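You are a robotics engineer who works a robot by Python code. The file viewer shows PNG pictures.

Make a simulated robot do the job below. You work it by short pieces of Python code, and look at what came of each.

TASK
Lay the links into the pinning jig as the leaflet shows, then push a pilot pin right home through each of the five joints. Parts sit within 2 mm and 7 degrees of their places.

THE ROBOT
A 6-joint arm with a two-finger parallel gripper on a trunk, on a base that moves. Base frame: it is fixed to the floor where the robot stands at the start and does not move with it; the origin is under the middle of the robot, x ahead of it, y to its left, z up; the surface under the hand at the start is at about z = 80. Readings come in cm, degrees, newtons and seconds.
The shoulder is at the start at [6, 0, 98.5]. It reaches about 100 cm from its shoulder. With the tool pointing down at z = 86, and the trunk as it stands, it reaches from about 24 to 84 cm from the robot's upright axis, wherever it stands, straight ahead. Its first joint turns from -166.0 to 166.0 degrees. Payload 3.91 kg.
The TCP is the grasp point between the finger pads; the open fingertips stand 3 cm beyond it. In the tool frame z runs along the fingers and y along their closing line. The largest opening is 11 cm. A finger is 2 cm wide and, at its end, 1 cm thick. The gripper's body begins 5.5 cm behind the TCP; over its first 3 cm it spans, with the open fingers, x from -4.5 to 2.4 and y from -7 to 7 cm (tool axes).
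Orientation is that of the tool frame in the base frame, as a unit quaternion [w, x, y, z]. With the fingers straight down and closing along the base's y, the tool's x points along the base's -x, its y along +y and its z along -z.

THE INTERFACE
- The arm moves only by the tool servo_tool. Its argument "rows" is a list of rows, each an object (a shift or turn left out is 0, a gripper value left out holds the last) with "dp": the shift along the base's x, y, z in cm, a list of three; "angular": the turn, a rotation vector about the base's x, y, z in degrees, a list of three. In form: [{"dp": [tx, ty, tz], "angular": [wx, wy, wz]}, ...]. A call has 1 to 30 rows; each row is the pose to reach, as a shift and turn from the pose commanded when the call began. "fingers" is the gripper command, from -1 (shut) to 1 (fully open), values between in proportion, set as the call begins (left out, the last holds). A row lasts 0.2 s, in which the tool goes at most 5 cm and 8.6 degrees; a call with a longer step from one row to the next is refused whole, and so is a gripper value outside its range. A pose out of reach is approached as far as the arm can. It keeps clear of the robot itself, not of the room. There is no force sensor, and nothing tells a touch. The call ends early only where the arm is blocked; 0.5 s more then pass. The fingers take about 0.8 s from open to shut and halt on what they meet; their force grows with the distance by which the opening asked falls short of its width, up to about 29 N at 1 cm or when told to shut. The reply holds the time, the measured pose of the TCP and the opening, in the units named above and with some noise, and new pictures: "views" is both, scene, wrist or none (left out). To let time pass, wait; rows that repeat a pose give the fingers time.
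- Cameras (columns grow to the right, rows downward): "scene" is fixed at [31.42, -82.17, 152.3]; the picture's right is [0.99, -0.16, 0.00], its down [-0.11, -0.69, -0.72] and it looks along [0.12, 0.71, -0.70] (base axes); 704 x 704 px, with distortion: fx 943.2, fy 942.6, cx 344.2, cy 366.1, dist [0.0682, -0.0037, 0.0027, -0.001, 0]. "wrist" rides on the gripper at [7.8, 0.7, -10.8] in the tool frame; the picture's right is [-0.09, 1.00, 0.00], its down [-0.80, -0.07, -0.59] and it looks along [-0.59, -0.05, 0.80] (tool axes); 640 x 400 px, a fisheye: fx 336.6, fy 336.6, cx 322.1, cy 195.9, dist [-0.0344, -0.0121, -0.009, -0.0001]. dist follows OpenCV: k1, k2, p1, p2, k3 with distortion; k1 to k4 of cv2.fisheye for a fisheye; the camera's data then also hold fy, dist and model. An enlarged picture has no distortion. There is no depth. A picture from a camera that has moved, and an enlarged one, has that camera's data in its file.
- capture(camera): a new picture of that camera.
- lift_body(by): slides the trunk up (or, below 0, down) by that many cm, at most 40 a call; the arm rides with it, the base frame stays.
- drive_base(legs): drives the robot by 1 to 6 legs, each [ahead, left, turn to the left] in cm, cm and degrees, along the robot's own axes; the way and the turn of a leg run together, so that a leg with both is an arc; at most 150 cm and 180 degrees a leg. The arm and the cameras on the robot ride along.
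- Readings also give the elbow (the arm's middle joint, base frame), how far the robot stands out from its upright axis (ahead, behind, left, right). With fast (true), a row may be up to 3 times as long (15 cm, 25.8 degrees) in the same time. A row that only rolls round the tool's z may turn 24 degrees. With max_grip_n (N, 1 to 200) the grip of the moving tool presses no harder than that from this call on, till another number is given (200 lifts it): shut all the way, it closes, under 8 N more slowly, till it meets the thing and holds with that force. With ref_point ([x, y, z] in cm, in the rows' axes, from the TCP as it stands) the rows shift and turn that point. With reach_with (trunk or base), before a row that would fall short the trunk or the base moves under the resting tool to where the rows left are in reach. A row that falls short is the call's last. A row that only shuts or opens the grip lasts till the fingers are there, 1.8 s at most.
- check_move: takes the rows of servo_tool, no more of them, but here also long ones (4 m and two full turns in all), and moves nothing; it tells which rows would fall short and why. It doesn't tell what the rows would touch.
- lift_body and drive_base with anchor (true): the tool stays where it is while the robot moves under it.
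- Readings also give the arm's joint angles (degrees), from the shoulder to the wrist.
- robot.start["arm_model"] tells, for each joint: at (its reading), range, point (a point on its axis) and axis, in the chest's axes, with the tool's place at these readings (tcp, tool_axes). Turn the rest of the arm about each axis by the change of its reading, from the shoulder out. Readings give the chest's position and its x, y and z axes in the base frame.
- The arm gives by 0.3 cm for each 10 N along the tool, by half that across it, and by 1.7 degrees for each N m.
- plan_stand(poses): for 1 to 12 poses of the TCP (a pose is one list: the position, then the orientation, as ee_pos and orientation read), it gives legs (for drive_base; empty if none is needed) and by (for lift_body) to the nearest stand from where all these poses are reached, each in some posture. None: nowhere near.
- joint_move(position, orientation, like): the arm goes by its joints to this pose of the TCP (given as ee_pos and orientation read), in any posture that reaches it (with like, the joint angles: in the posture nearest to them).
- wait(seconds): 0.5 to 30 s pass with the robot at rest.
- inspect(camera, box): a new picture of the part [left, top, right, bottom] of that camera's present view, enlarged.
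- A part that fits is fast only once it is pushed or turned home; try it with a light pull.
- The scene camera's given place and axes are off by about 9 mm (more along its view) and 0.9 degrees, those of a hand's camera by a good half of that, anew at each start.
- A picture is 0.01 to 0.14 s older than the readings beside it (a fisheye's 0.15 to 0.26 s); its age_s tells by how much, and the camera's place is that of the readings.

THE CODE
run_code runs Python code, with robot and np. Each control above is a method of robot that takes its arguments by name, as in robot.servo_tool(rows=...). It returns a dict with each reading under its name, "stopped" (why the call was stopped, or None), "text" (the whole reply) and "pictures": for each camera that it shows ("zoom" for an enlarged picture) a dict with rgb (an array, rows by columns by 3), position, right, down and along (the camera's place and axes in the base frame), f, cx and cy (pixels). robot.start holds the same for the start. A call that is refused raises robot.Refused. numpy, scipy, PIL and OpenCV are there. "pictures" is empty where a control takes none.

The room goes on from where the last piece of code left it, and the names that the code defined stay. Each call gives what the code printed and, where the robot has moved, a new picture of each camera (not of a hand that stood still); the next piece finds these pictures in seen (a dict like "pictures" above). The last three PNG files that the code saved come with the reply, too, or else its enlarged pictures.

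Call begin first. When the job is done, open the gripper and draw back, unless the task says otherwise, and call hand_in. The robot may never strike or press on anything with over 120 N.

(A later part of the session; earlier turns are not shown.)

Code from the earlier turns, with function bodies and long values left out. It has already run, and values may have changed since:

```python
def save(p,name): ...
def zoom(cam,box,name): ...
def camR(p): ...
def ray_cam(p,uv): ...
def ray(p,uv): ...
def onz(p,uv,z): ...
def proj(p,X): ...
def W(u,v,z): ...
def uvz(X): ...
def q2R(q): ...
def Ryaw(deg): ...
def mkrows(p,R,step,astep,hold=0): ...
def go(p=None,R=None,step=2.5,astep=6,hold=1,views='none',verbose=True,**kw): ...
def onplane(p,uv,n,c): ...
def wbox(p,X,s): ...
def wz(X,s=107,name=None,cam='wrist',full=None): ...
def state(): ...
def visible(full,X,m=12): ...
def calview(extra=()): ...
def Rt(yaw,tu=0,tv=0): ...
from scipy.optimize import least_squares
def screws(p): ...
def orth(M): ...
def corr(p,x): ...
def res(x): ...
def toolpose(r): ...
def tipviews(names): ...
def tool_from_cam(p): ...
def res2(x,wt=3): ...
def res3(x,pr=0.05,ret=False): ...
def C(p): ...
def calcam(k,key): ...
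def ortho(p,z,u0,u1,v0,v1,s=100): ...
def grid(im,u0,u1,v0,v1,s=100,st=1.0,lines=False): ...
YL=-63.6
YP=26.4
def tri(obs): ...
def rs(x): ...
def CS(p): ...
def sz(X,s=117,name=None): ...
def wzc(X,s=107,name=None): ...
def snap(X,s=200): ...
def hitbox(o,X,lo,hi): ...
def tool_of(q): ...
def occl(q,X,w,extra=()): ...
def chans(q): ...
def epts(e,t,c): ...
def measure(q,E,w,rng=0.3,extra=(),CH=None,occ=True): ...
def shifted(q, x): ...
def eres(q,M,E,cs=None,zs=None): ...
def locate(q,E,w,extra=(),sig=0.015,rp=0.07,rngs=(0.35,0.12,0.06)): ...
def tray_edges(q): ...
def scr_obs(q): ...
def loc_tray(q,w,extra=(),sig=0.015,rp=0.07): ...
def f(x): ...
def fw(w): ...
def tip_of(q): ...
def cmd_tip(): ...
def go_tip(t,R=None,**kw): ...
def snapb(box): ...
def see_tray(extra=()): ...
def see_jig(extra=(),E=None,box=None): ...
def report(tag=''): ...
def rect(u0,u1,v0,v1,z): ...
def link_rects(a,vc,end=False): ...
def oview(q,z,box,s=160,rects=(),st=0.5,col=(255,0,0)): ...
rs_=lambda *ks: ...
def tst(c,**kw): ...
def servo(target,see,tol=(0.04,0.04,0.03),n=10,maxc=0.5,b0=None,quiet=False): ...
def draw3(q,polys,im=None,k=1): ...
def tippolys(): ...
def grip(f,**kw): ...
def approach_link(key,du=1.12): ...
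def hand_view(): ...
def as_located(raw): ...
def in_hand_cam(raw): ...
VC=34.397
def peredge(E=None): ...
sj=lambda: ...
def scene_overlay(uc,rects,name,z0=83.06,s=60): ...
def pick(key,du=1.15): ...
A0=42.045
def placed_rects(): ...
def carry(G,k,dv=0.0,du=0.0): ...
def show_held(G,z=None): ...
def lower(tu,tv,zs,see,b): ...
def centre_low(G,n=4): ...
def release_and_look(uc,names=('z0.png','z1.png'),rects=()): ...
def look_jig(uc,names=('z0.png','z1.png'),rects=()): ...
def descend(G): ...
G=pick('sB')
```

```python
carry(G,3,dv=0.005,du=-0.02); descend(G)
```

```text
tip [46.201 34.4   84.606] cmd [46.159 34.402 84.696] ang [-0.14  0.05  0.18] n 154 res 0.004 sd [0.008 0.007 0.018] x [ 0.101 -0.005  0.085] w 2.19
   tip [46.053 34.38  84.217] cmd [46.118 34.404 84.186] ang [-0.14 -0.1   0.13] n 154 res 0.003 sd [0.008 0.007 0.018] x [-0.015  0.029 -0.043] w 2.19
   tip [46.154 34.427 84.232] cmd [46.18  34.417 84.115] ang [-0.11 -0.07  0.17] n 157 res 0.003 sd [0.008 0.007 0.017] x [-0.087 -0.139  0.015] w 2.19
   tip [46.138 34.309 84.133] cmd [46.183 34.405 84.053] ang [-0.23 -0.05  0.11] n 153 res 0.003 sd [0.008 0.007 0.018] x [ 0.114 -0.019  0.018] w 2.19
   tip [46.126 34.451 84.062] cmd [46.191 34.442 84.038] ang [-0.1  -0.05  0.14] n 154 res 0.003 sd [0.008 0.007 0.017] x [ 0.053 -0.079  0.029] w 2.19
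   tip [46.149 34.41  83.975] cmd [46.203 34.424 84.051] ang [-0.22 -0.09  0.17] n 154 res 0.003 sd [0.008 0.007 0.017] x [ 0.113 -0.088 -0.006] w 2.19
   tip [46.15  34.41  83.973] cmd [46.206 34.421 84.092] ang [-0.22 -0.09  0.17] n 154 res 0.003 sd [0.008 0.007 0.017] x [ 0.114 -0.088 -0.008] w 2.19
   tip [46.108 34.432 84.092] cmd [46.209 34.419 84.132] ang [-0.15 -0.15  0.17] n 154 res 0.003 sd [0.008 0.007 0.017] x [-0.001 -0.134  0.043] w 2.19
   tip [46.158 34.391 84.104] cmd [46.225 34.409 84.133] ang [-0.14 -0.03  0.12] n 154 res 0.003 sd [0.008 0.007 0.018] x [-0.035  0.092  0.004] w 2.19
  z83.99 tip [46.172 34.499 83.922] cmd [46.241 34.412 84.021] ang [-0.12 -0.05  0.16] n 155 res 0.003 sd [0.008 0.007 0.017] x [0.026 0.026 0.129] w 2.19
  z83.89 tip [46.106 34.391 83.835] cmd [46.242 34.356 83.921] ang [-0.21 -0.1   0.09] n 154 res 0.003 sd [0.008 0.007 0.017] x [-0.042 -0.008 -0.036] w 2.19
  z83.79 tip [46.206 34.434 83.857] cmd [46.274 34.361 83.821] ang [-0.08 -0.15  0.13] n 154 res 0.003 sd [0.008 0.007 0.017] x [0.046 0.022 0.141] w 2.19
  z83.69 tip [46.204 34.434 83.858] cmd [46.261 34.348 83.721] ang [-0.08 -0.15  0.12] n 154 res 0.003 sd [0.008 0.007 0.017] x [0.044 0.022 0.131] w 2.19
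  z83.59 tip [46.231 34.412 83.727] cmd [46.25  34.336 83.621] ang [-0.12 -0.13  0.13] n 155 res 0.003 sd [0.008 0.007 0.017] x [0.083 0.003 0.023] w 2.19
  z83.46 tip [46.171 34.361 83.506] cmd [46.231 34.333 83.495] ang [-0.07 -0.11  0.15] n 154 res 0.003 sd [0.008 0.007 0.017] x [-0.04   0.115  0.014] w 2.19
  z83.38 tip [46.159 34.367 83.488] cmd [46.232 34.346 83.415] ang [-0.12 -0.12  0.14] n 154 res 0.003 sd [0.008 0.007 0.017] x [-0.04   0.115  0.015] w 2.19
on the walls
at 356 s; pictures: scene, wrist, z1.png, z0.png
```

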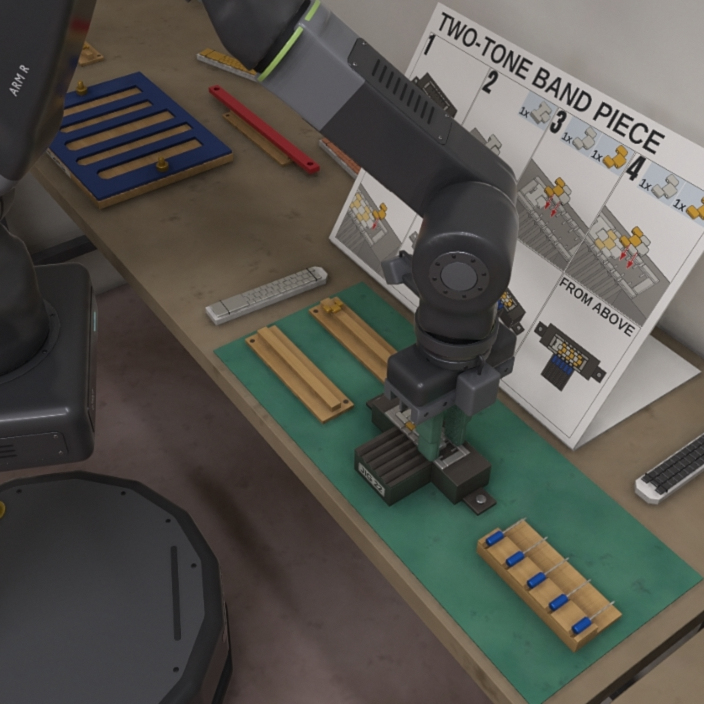

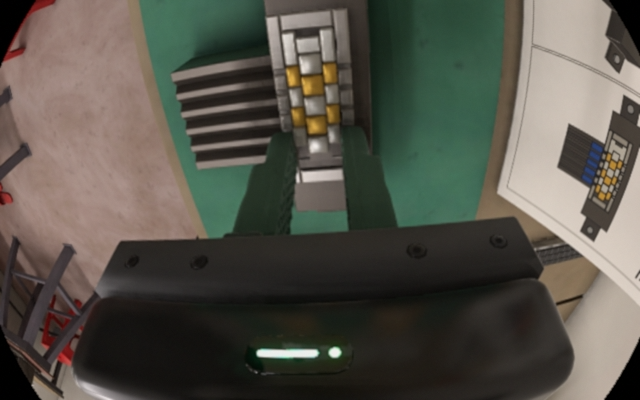

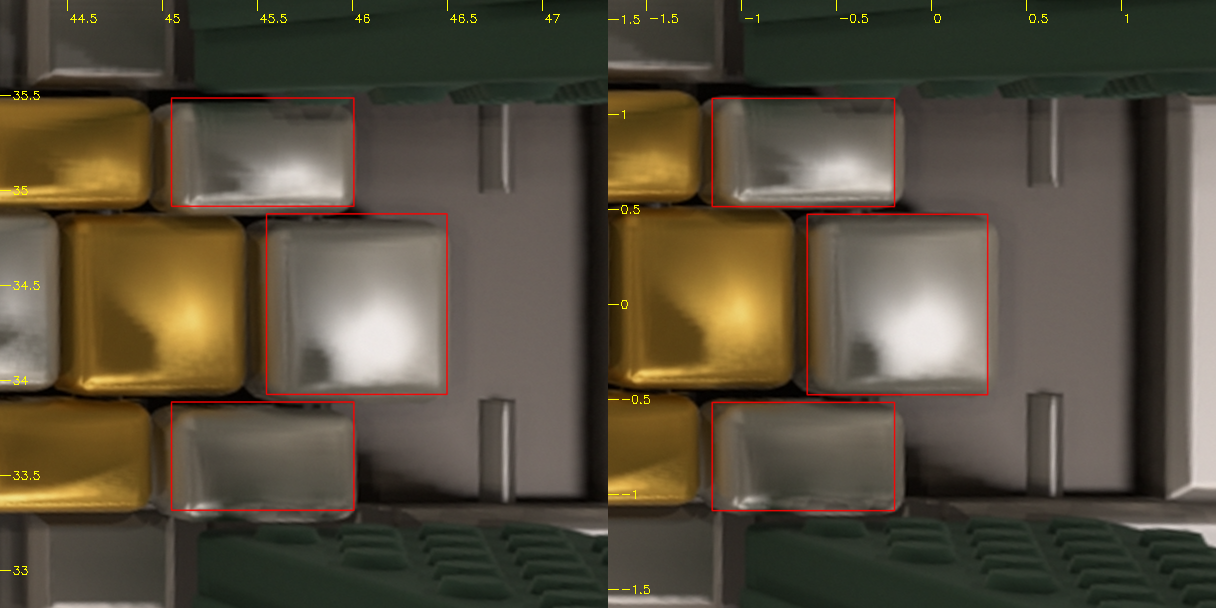

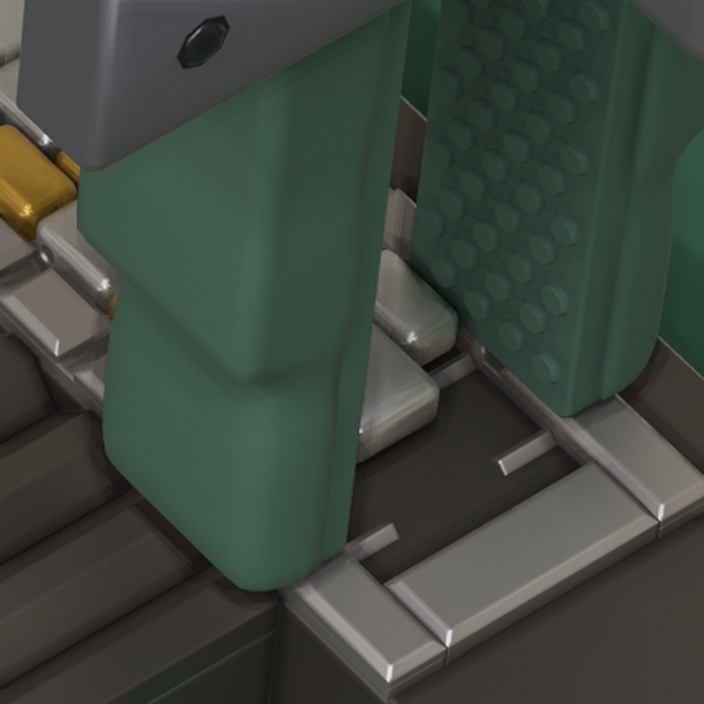

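```python
release_and_look(G['tu'],rects=link_rects(A0+3,VC))
```

```text
w 2.91
 tip [46.297 34.527 86.304] cmd [46.459 34.397 86.3  ] ang [-0.13 -0.04  0.2 ] n 184 res 0.003 sd [0.008 0.006 0.018] x [-0.014 -0.011 -0.15 ] w 6.98
at 361 s; pictures: scene, wrist, z0.png, z1.png
```

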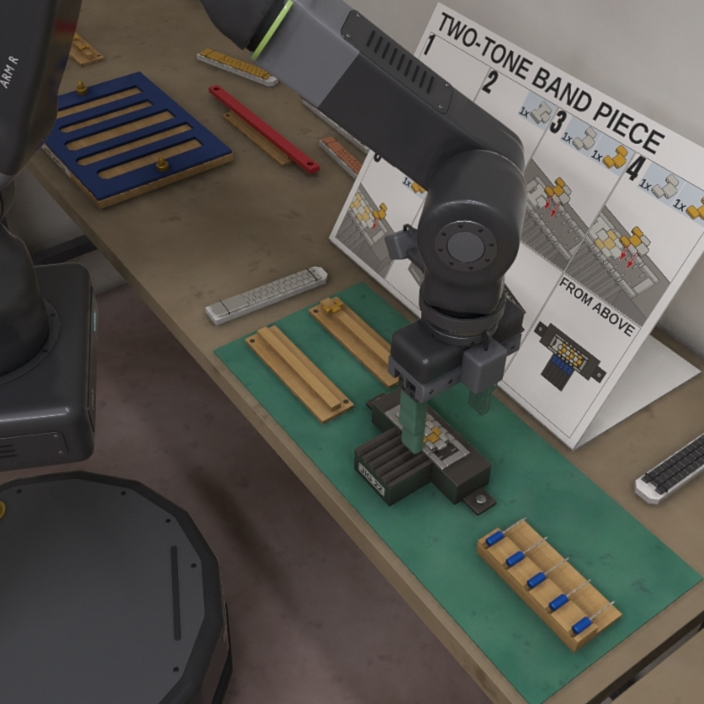

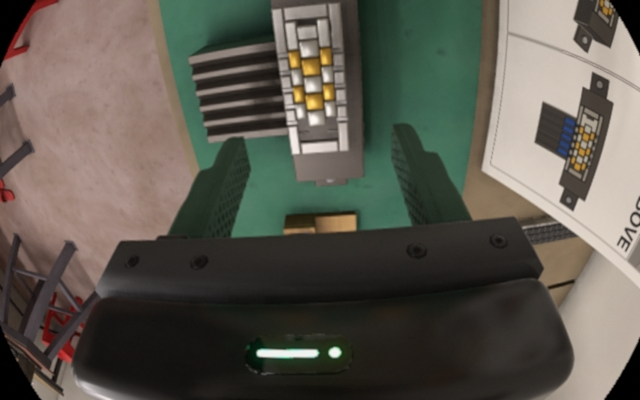

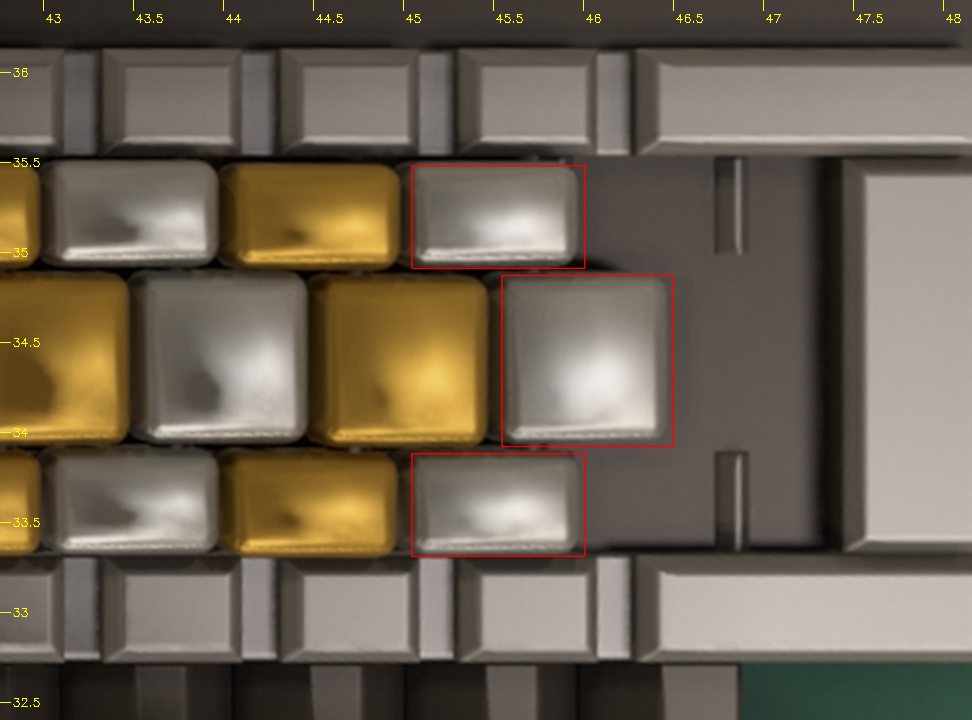

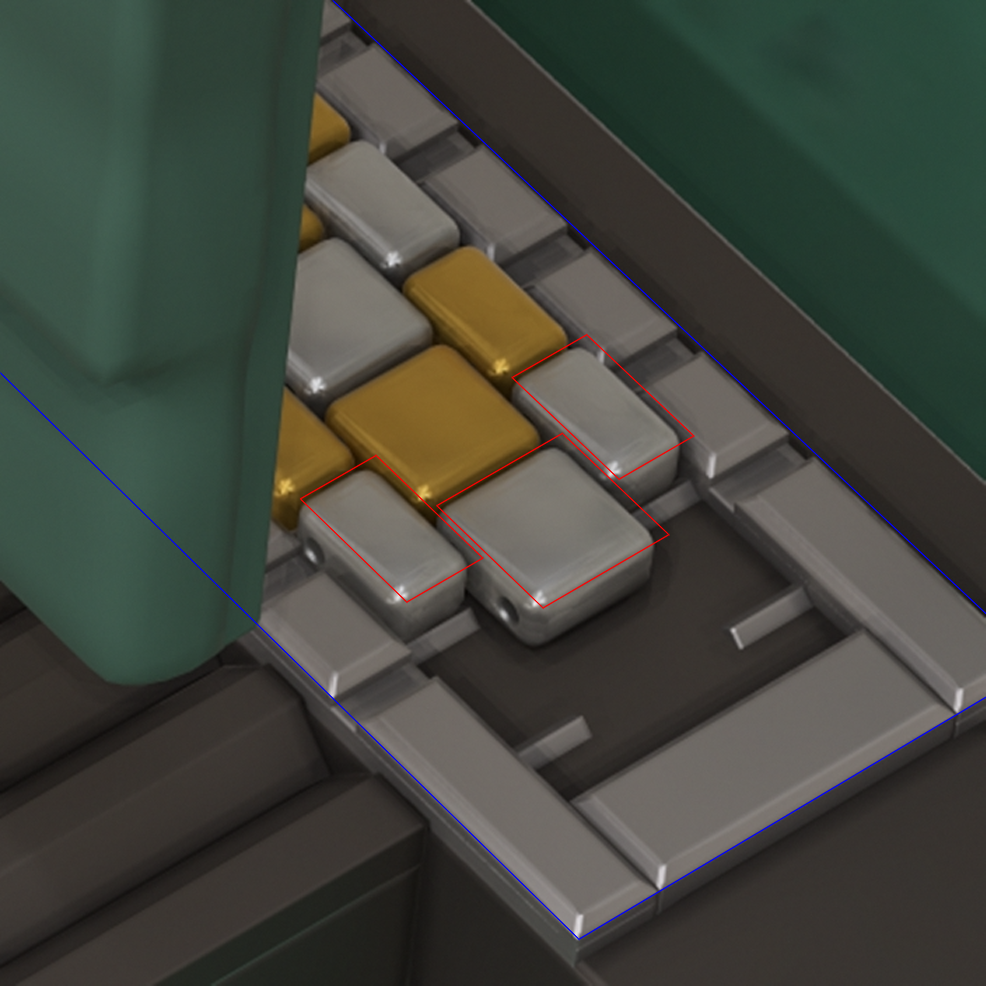

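```python
G=pick('gA'); print(G['T'])
```

```text
t=365.9 uvz [22.996 38.813 86.47 ] err [ 0.106 -0.027  0.27 ] aerr [-0.158  0.037  0.1  ] w 3.18 stop None
w 3.18
t=367.4 uvz [23.058 38.871 85.7  ] err [0.168 0.031 0.11 ] aerr [-0.158  0.037  0.1  ] w 3.18 stop None
 tip [22.888 38.815 82.679] cmd [22.89 38.84 82.59] ang [-0.1   0.04  0.24] n 37 res 0.003 sd [0.01  0.007 0.02 ] x [ 0.02   0.07  -0.036] w 3.18
   tip [22.738 38.834 81.808] cmd [22.892 38.865 81.701] ang [-0.07 -0.04  0.26] n 29 res 0.004 sd [0.01  0.008 0.02 ] x [ 0.027 -0.098  0.091] w 3.18
   tip [22.871 38.845 81.721] cmd [22.982 38.868 81.691] ang [-0.23  0.07  0.16] n 28 res 0.005 sd [0.01  0.008 0.02 ] x [ 0.042  0.032 -0.022] w 3.18
   tip [22.896 38.913 81.679] cmd [22.99  38.866 81.723] ang [-0.16  0.01  0.22] n 28 res 0.003 sd [0.01  0.008 0.02 ] x [-0.066  0.059  0.099] w 3.18
   tip [22.894 38.761 81.719] cmd [22.988 38.837 81.766] ang [-0.22  0.06  0.18] n 30 res 0.003 sd [0.01  0.008 0.02 ] x [ 0.091 -0.027 -0.004] w 3.18
   tip [22.93  38.827 81.759] cmd [22.987 38.866 81.792] ang [-0.22  0.02  0.2 ] n 32 res 0.004 sd [0.01  0.008 0.019] x [0.01  0.07  0.168] w 3.18
w 2.16
 tip [22.884 38.867 81.777] cmd [22.987 38.866 81.792] ang [-0.15 -0.16  0.21] n 28 res 0.004 sd [0.01  0.008 0.02 ] x [-0.058 -0.067  0.103] w 2.16
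[22.884 38.867 81.777]
at 376 s; pictures: scene, wrist, z1.png, z2.png
```

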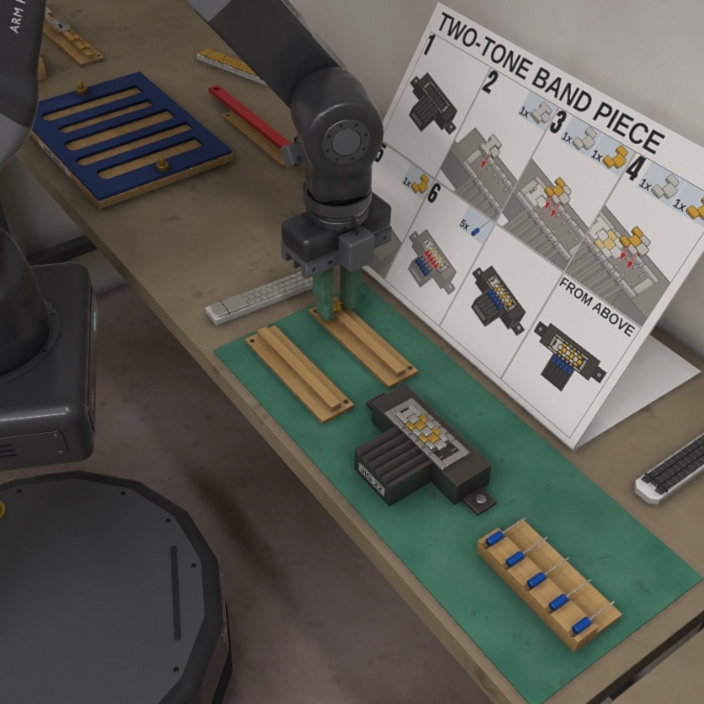

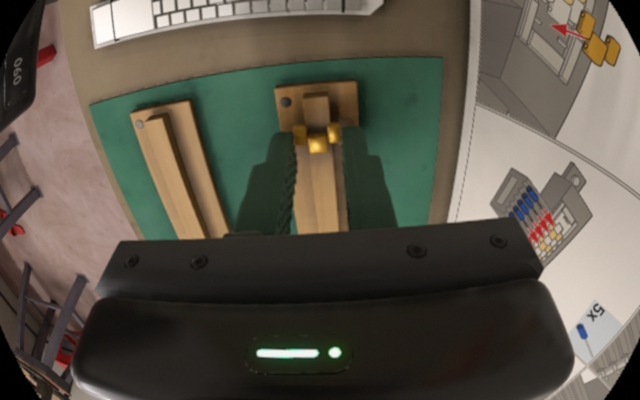

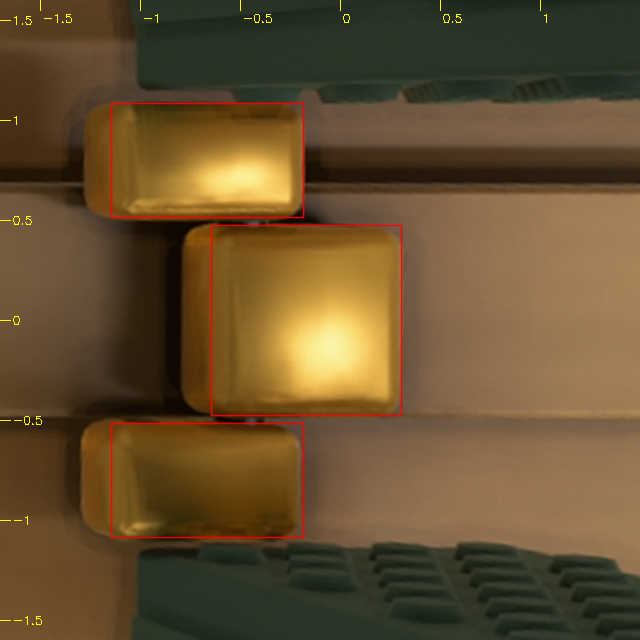

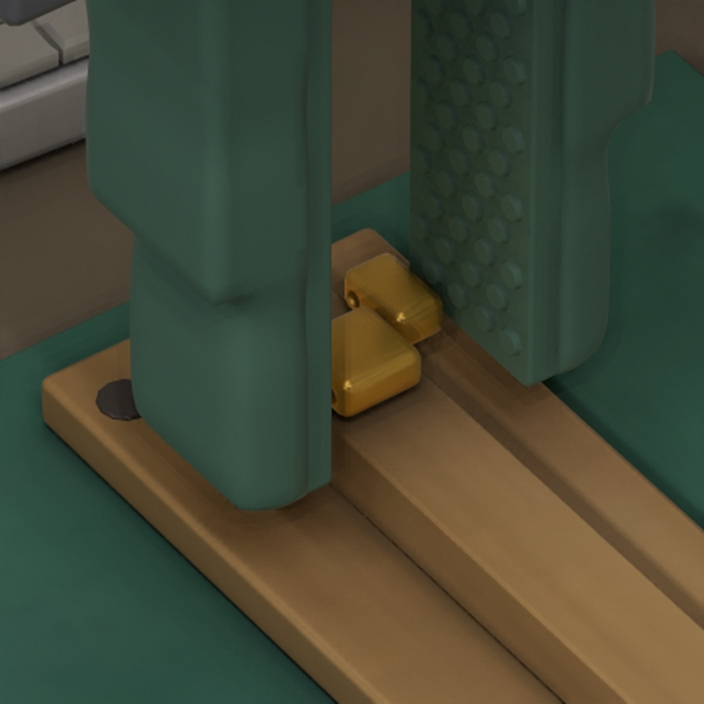

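```python
carry(G,4,dv=0.005,du=0.005); descend(G)
```

```text
tip [47.079 34.475 84.683] cmd [47.174 34.402 84.622] ang [-0.03 -0.    0.2 ] n 158 res 0.004 sd [0.008 0.007 0.019] x [-0.028  0.04  -0.004] w 2.16
   tip [47.076 34.399 83.993] cmd [47.269 34.329 83.96 ] ang [-0.09  0.02  0.1 ] n 158 res 0.004 sd [0.008 0.007 0.018] x [ 0.11  -0.047  0.049] w 2.16
   tip [47.174 34.447 84.001] cmd [47.327 34.33  83.977] ang [-0.13  0.03  0.2 ] n 157 res 0.004 sd [0.008 0.007 0.018] x [ 0.152  0.055 -0.032] w 2.16
   tip [47.172 34.446 84.001] cmd [47.327 34.31  83.987] ang [-0.13  0.03  0.2 ] n 157 res 0.004 sd [0.008 0.007 0.018] x [ 0.15   0.054 -0.032] w 2.16
   tip [47.229 34.401 84.124] cmd [47.327 34.293 83.995] ang [-0.04 -0.07  0.1 ] n 158 res 0.004 sd [0.007 0.007 0.018] x [-0.103  0.035 -0.031] w 2.16
   tip [47.127 34.349 84.026] cmd [47.308 34.293 83.958] ang [-0.15 -0.02  0.16] n 159 res 0.004 sd [0.007 0.007 0.018] x [-0.056 -0.015 -0.005] w 2.16
   tip [47.149 34.45  83.948] cmd [47.324 34.311 83.956] ang [-0.02 -0.    0.19] n 158 res 0.004 sd [0.008 0.007 0.018] x [ 0.056 -0.093 -0.058] w 2.16
   tip [47.205 34.405 83.952] cmd [47.332 34.295 83.98 ] ang [-0.12 -0.08  0.08] n 157 res 0.004 sd [0.008 0.007 0.018] x [ 0.041  0.023 -0.005] w 2.16
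  z83.91 tip [47.244 34.37  83.867] cmd [47.337 34.295 83.892] ang [-0.08 -0.05  0.14] n 158 res 0.004 sd [0.007 0.007 0.018] x [0.155 0.132 0.042] w 2.16
  z83.81 tip [47.134 34.318 83.84 ] cmd [47.305 34.313 83.792] ang [-0.09 -0.03  0.15] n 159 res 0.004 sd [0.007 0.007 0.018] x [-0.059 -0.008 -0.001] w 2.16
  z83.71 tip [47.205 34.39  83.742] cmd [47.33  34.351 83.692] ang [-0.09 -0.11  0.17] n 158 res 0.004 sd [0.007 0.007 0.018] x [-0.122 -0.03  -0.081] w 2.16
  z83.61 tip [47.171 34.407 83.643] cmd [47.324 34.356 83.592] ang [-0.15 -0.    0.13] n 157 res 0.004 sd [0.008 0.007 0.018] x [0.029 0.122 0.015] w 2.16
  z83.51 tip [47.256 34.399 83.524] cmd [47.331 34.354 83.492] ang [ 0.   -0.01  0.14] n 158 res 0.004 sd [0.007 0.007 0.017] x [ 0.053  0.026 -0.024] w 2.16
  z83.46 tip [47.242 34.411 83.532] cmd [47.308 34.356 83.441] ang [ 0.01 -0.02  0.14] n 157 res 0.004 sd [0.007 0.007 0.017] x [ 0.033  0.027 -0.026] w 2.16
  z83.38 tip [47.16  34.366 83.475] cmd [47.291 34.353 83.361] ang [-0.09 -0.04  0.12] n 158 res 0.004 sd [0.007 0.007 0.017] x [ 0.076 -0.066 -0.048] w 2.16
on the walls
at 399 s; pictures: scene, wrist, z1.png, z0.png
```

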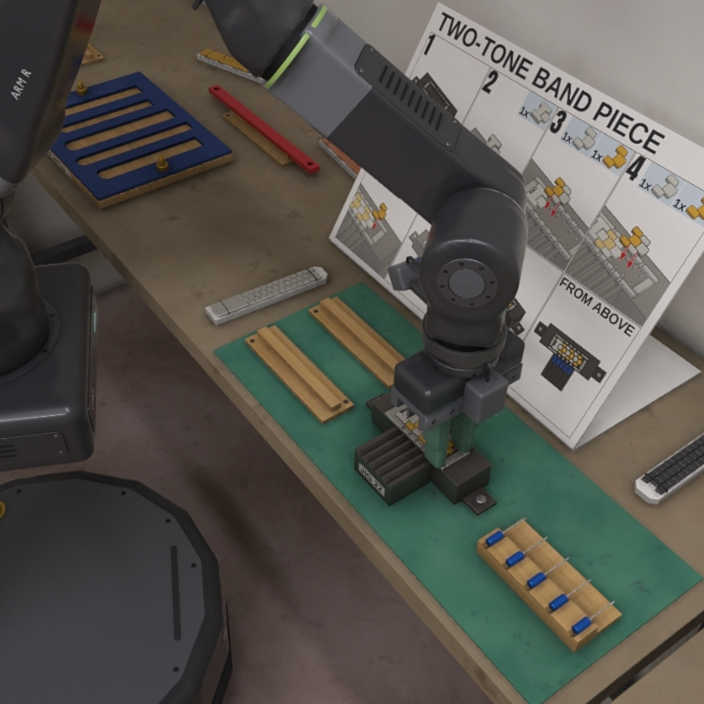

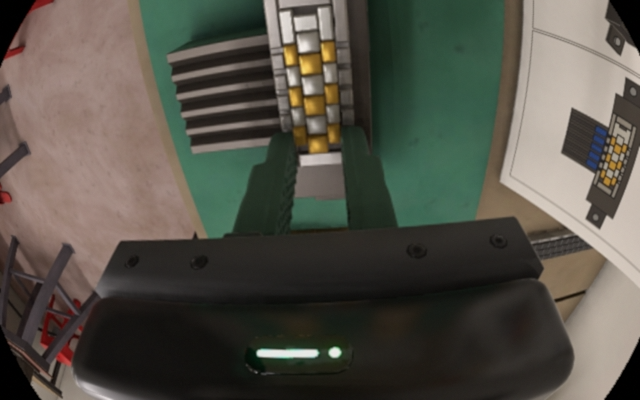

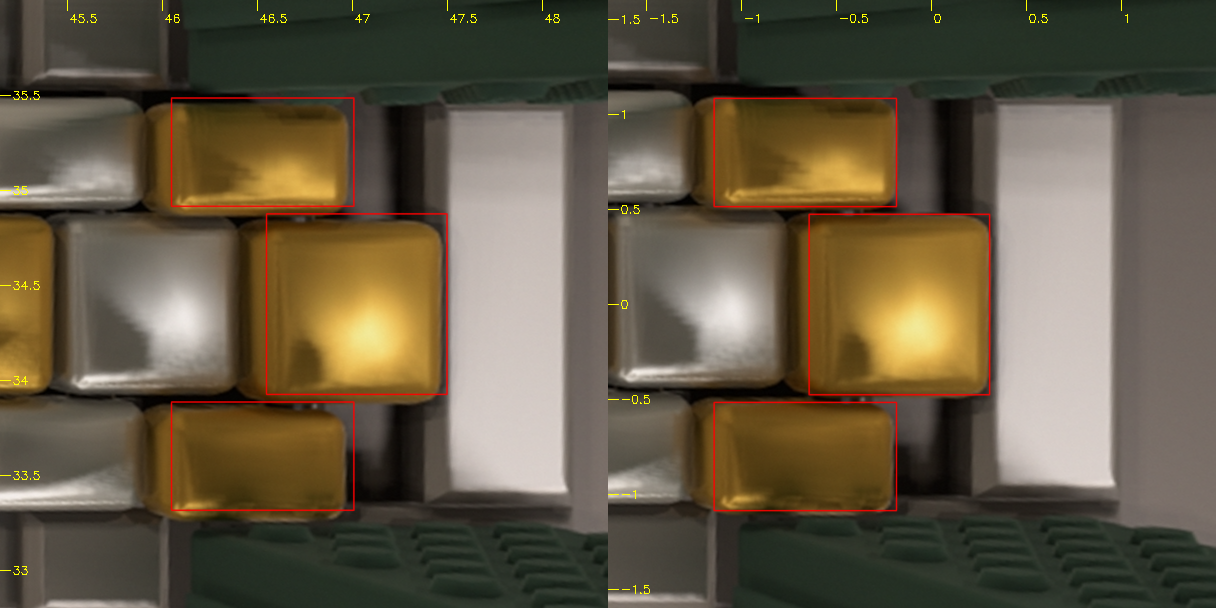

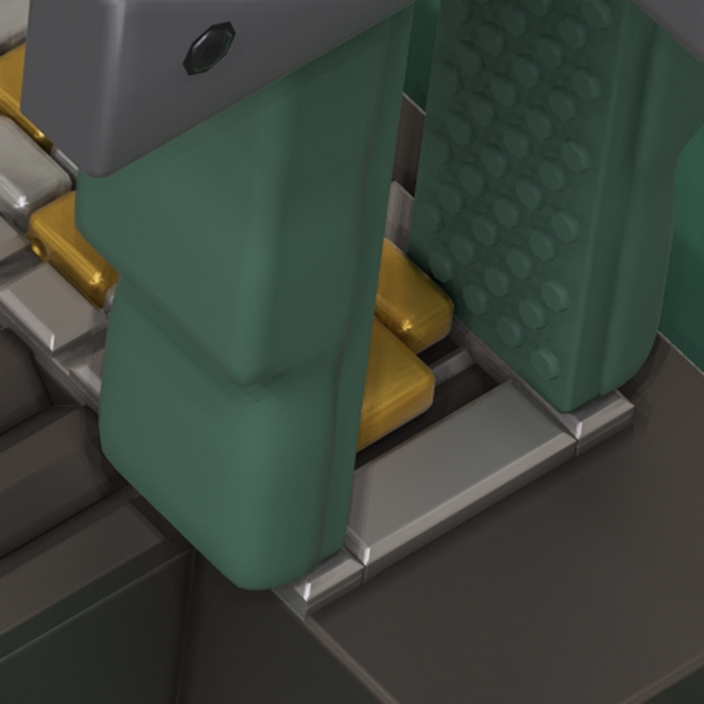

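```python
release_and_look(G['tu'],rects=link_rects(A0+4,VC))
go_tip([46,32,88],fingers=1); go_tip([45,30.5,87],Rt(YP))
go_tip([45,30.5,85.5]); see_jig(); report(); peredge()
q=as_located(wzc(W(44,34,83.4),170)); save(oview(q,83.3,(39.3,48.6,32,36.5),s=125),'z2.png')
```

```text
w 2.85
 tip [47.296 34.405 86.381] cmd [47.474 34.397 86.3  ] ang [-0.19  0.29  0.1 ] n 187 res 0.004 sd [0.008 0.007 0.019] x [-0.011 -0.027  0.001] w 7.02
t=404.1 uvz [45.922 32.055 91.13 ] err [-0.078  0.055  0.13 ] aerr [-0.023  0.255  0.1  ] w 11.0 stop None
t=407.4 uvz [44.924 30.607 90.1  ] err [-0.076  0.107  0.1  ] aerr [ 0.197 -0.164  0.199] w 11.0 stop None
t=408.0 uvz [44.853 30.33  88.39 ] err [-0.147 -0.17  -0.11 ] aerr [-0.052 -0.223 -0.05 ] w 11.0 stop None
 tip [44.887 30.366 85.485] cmd [45.  30.5 85.5] ang [ 0.03 -0.29  0.17] n 187 res 0.004 sd [0.004 0.015 0.018] x [-0.     0.119 -0.09 ] w 11.0
[('b+v', 23, 0.0), ('b-v', 3, -0.009), ('b-u', 2, 0.019), ('b+u', 3, -0.002), ('w+v', 13, 0.008), ('w-u', 4, 0.04), ('w+u', 4, -0.016), ('gend', 5, -0.01), ('g-u', 11, -0.007), ('g+u', 9, 0.008), ('rf0', 11, 0.005), ('rr0', 11, -0.003), ('rf1', 11, 0.003), ('rr1', 11, -0.001), ('rf2', 11, 0.003), ('rr2', 11, -0.003), ('rf3', 11, 0.003), ('rr3', 11, -0.004), ('rf4', 11, 0.002), ('rr4', 11, -0.004)]
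at 409 s; pictures: scene, wrist, z0.png, z1.png, z2.png
```

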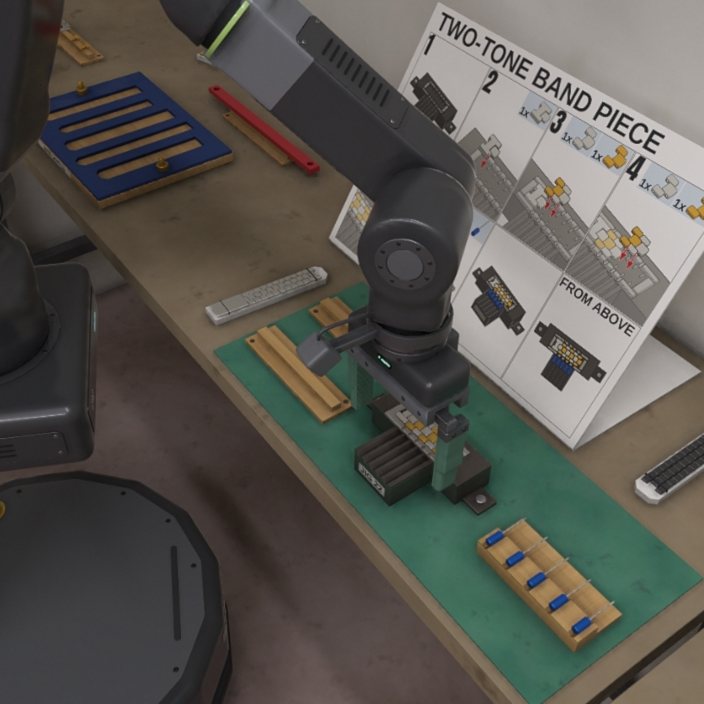

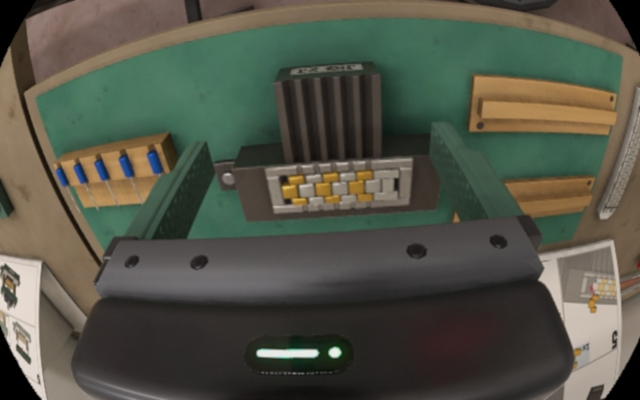

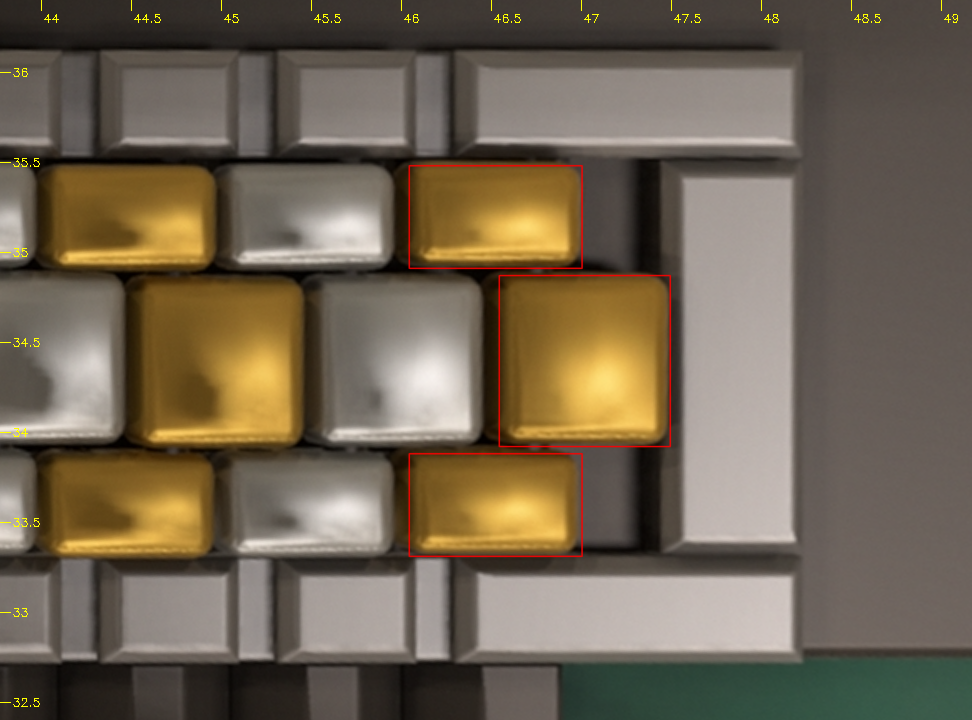

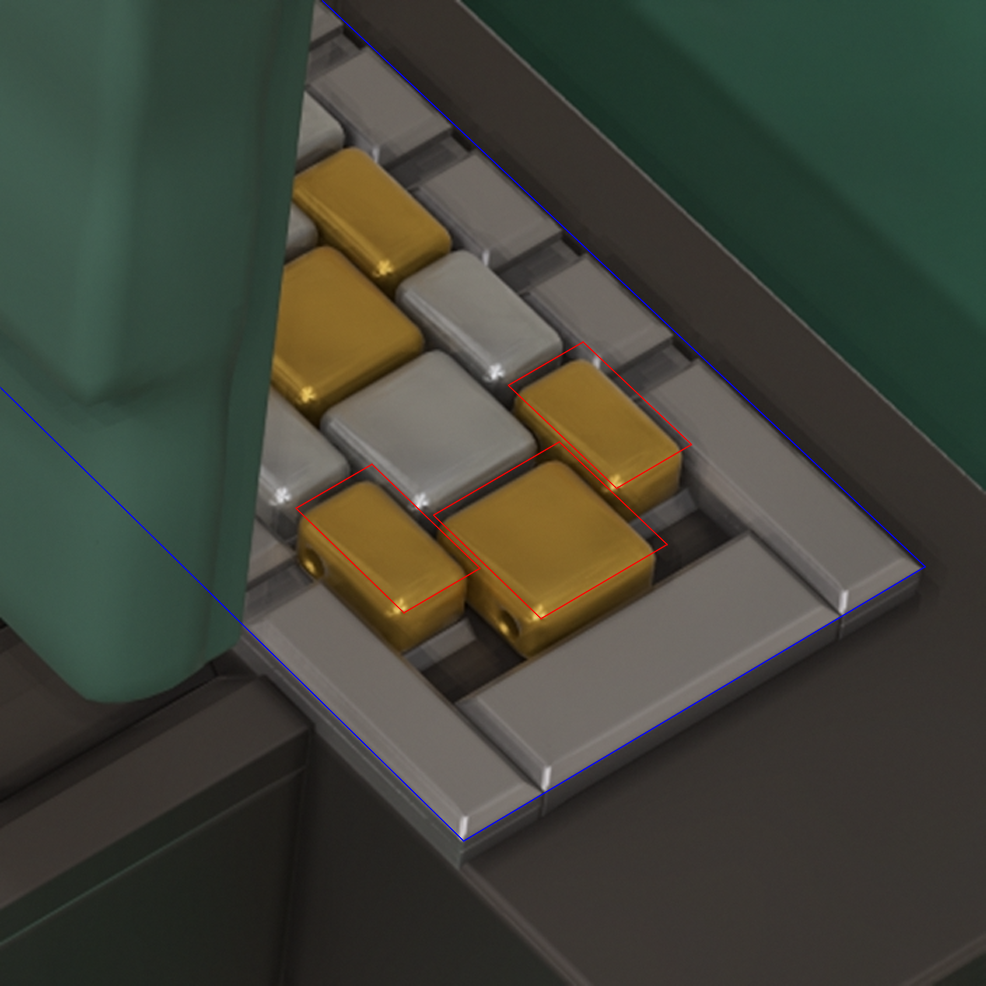

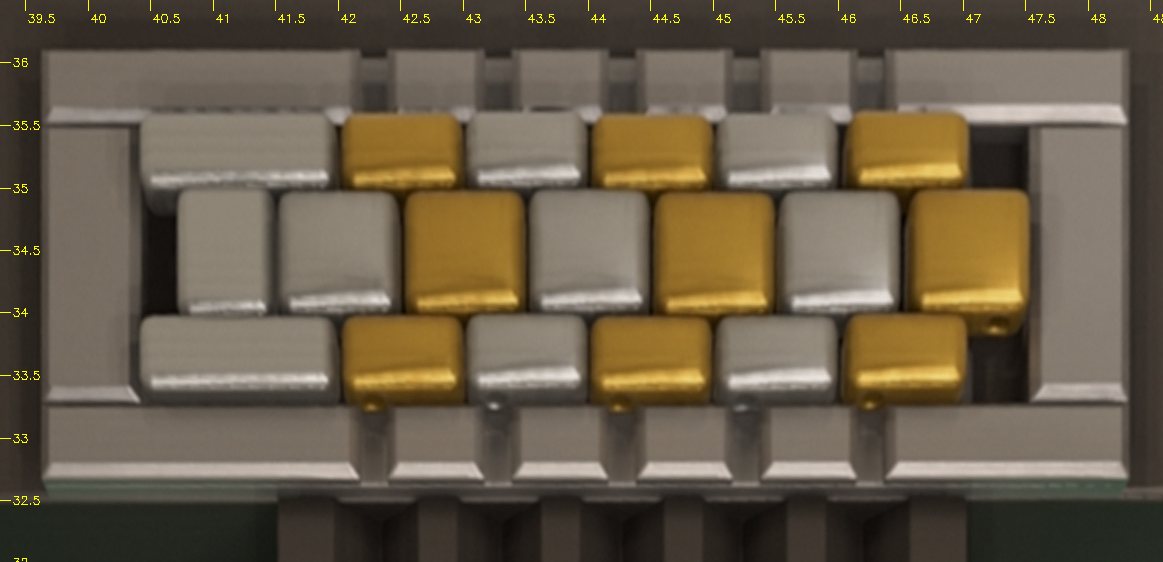

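```python
PV=[]
go_tip([50,31,87])
for t,R in [((58.5,32,85.5),Rt(YP)),((64,32,85.5),Rt(YP)),((61.4,36.5,86),Rt(YP)),((60,31.5,86),Rt(-20)),((61,32,86),Rt(YL)),((66,32,86),Rt(YL)),((61.4,31,86),Rt(YP))]:
    go_tip(t,R,verbose=False); PV.append(snap(W(61.4,33,81.7),230))
box=(54.5,68.5,30,36.8)
save(np.vstack([oview(PV[i]['z'],82,box,s=75,st=1) for i in (0,2)]),'z0.png')
save(np.vstack([oview(PV[i]['z'],82,box,s=75,st=1) for i in (4,5)]),'z1.png')
save(PV[-1]['z'],'z2.png')
for j in PV: print(uvz(j['z']['position']),uvz(j['ee']-j['pc']))
```

```text
t=409.5 uvz [49.981 30.988 89.96 ] err [-0.019 -0.012 -0.04 ] aerr [0.    0.    0.088] w 11.0 stop None
[57.589 24.134 99.748] [-0.055  0.031  0.061]
[63.112 24.262 99.659] [-0.041  0.034 -0.15 ]
[ 60.348  28.927 100.229] [ 0.104 -0.106 -0.073]
[ 53.894  26.805 100.319] [-0.107  0.072 -0.051]
[ 53.195  32.931 100.438] [ 0.078 -0.243  0.027]
[ 58.249  33.08  100.518] [ 0.146 -0.022 -0.024]
[ 60.454  23.316 100.359] [-0.05  -0.089 -0.032]
at 425 s; pictures: scene, wrist, z0.png, z1.png, z2.png
```

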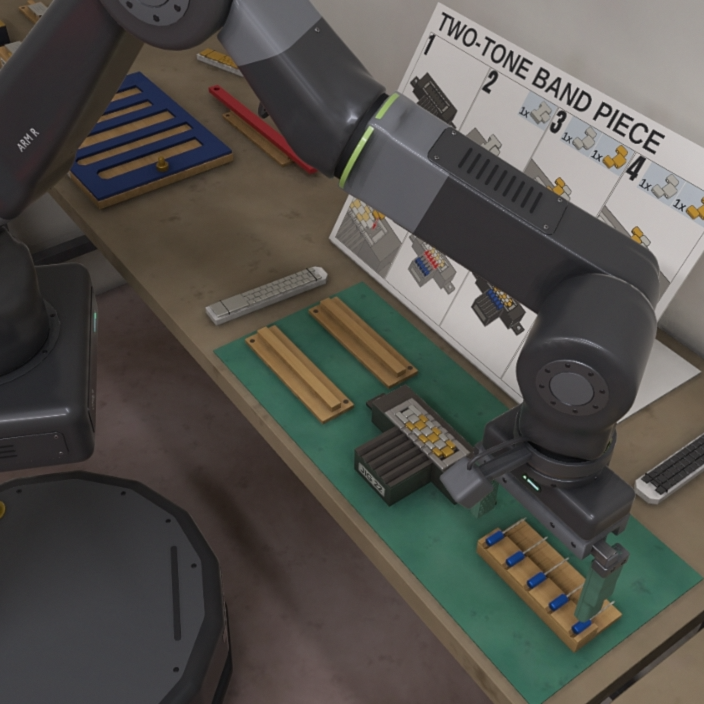

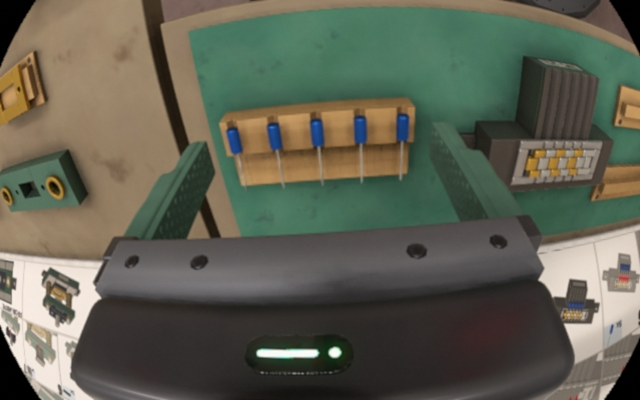

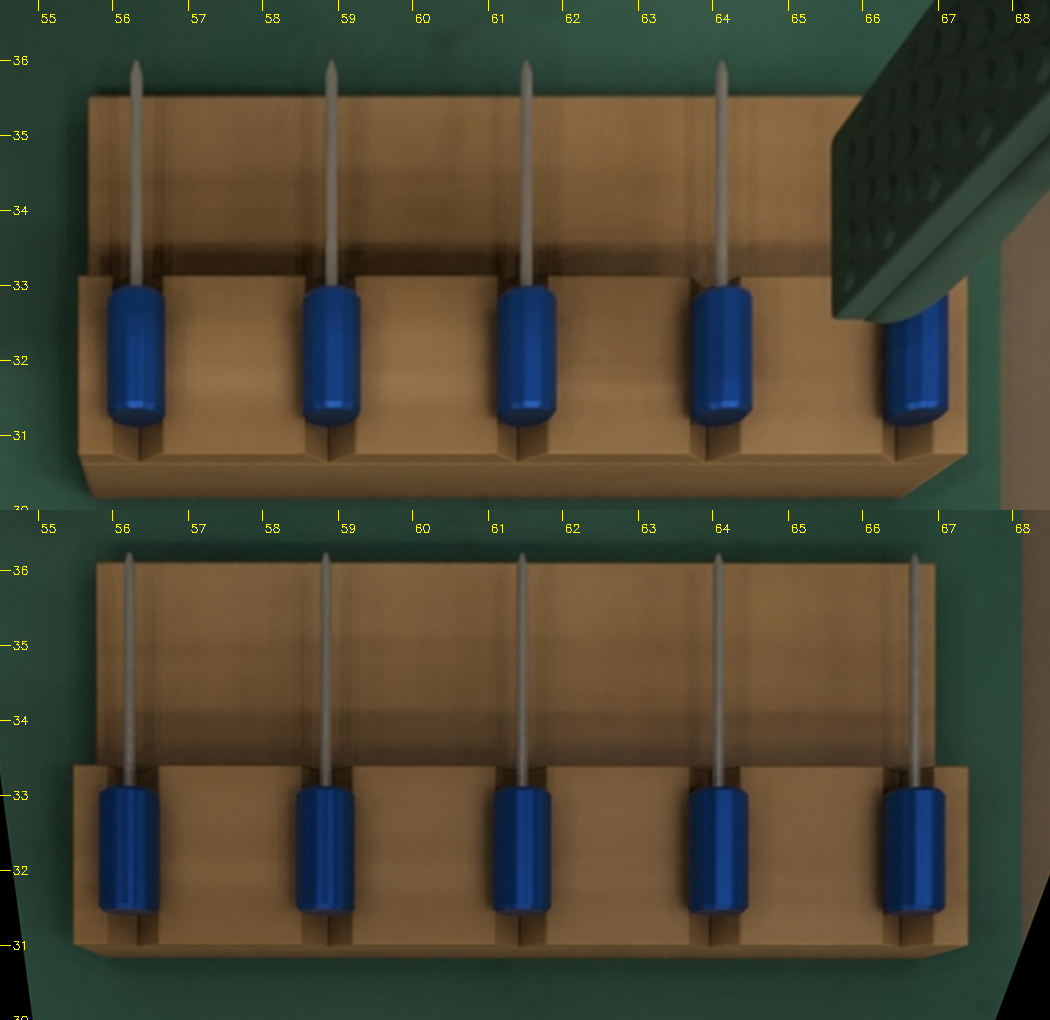

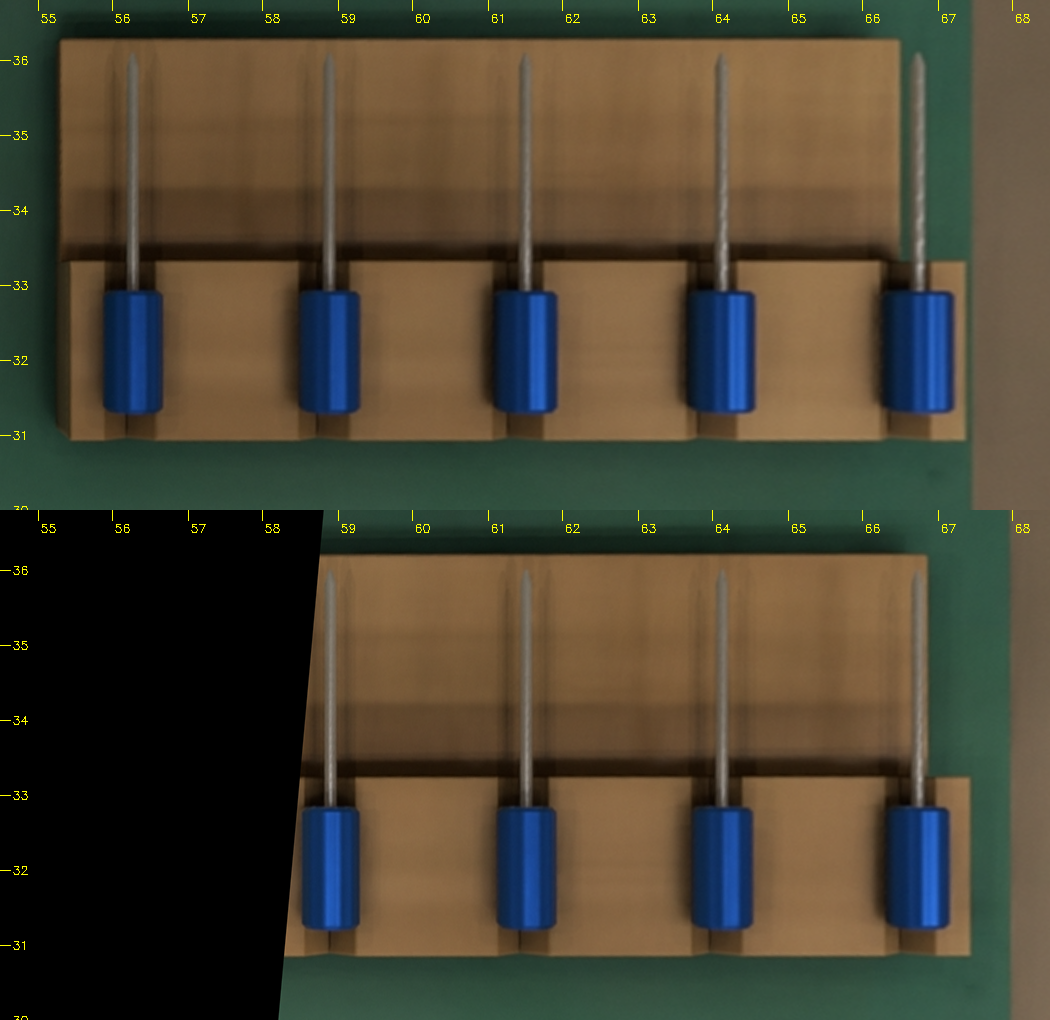

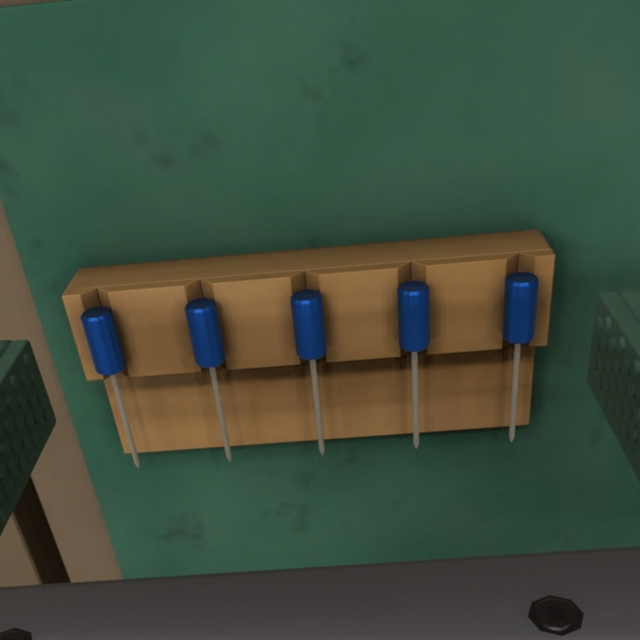

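```python
RK=[dict(n='near_b',ax='u',c=30.93,z=80.16,iv=[(55.8,67.1)],ch='G',pol=-1,cond=lambda o:o[1]<30.5),
    dict(n='near_t',ax='u',c=30.93,z=81.75,iv=[(56.8+2.62*k,58.3+2.62*k) for k in range(4)],ch='G',pol=-1,cond=lambda o:o[1]>31.5),
    dict(n='far',ax='u',c=36.5,z=80.6,iv=[(55.8,67.1)],ch='G',pol=1,cond=lambda o:True),
    dict(n='-ut',ax='v',c=55.5,z=81.75,iv=[(31.1,33.1)],ch='G',pol=-1,cond=lambda o:o[0]>55.2),
    dict(n='+ut',ax='v',c=67.5,z=81.75,iv=[(31.1,33.1)],ch='G',pol=1,cond=lambda o:True),
    dict(n='-up',ax='v',c=55.5,z=80.6,iv=[(34.3,36.3)],ch='G',pol=-1,cond=lambda o:o[0]>55.2),
    dict(n='+up',ax='v',c=67.5,z=80.6,iv=[(34.3,36.3)],ch='G',pol=1,cond=lambda o:True)]
def rack_edges(q):
    o=uvz(q['position']); return [e if e['cond'](o) else dict(e,iv=[]) for e in RK]
for j in PV: j['x']=np.r_[uvz(j['ee']-j['pc'])/2,0,0,0]
nr=len(RK)
for rng in (0.3,0.12,0.06):
    for j in PV: j['M']=measure(shifted(j['z'],j['x']),rack_edges(j['z']),11,rng)
    c0=np.array([e['c'] for e in RK]); z0=np.array([e['z'] for e in RK])
    def f(x):
        cs=x[:nr]; zs=x[nr:2*nr]; o=[]
        for i,v in enumerate(PV):
            xi=x[2*nr+6*i:2*nr+6*i+6]
            r=eres(shifted(v['z'],xi),v['M'],RK,cs,zs)/0.01; o.append(np.sign(r)*np.sqrt(2*np.log1p(r*r/2))*0.35)
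            o+=[xi[:3]/0.08,xi[3:]/0.06,(xi[:3]-uvz(v['ee']-v['pc']))/0.08]
        o+=[(zs-z0)/0.2,(cs-c0)/0.3,np.array([cs[0]-cs[1],zs[1]-zs[3],zs[3]-zs[4],zs[2]-zs[5],zs[5]-zs[6],cs[3]-cs[5],cs[4]-cs[6]])/0.02]
        return np.concatenate(o)
    s=least_squares(f,np.r_[c0,z0,np.concatenate([v['x'] for v in PV])])
    for i,e in enumerate(RK): e['c']=s.x[i]; e['z']=s.x[nr+i]
    for i,v in enumerate(PV): v['x']=s.x[2*nr+6*i:2*nr+6*i+6]; v['q']=shifted(v['z'],v['x'])
for e in RK: print(e['n'],round(e['c'],3),round(e['z'],3))
for v in PV: print(v['x'],len(v['M']),np.median(np.abs(eres(v['q'],v['M'],RK))).round(4))
PU=56.28+2.62*np.arange(5)
def pin_rects(u,vb): return [(u-.38,u+.38,vb,vb+1.62),(u-.08,u+.08,vb+1.62,vb+4.79)]
pr=[r for u in PU for r in pin_rects(u,31.3)]
box=(55,68,30.5,36.8)
save(np.vstack([oview(PV[i]['q'],82,box,s=90,st=1,rects=pr) for i in (2,4)]),'z0.png')
save(np.vstack([oview(PV[i]['q'],82,box,s=90,st=1,rects=pr) for i in (1,6)]),'z1.png')
```

```text
near_b 30.867 80.089
near_t 30.842 81.877
far 36.491 80.664
-ut 55.501 81.875
+ut 67.516 81.874
-up 55.501 80.665
+up 67.515 80.667
[ 0.009  0.044  0.047  0.006 -0.008  0.002] 66 0.0016
[ 0.     0.006 -0.029 -0.001 -0.006 -0.001] 65 0.0022
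[ 0.065 -0.146 -0.056 -0.008 -0.008  0.031] 76 0.0018
[-0.052  0.014  0.001  0.006  0.012 -0.047] 66 0.0036
[ 0.065 -0.063 -0.033 -0.007 -0.001  0.01 ] 54 0.003
[ 0.015  0.018 -0.013  0.007  0.009 -0.009] 42 0.0017
[-0.064 -0.034 -0.044 -0.008 -0.009  0.028] 76 0.0017
at 425 s; pictures: z0.png, z1.png
```

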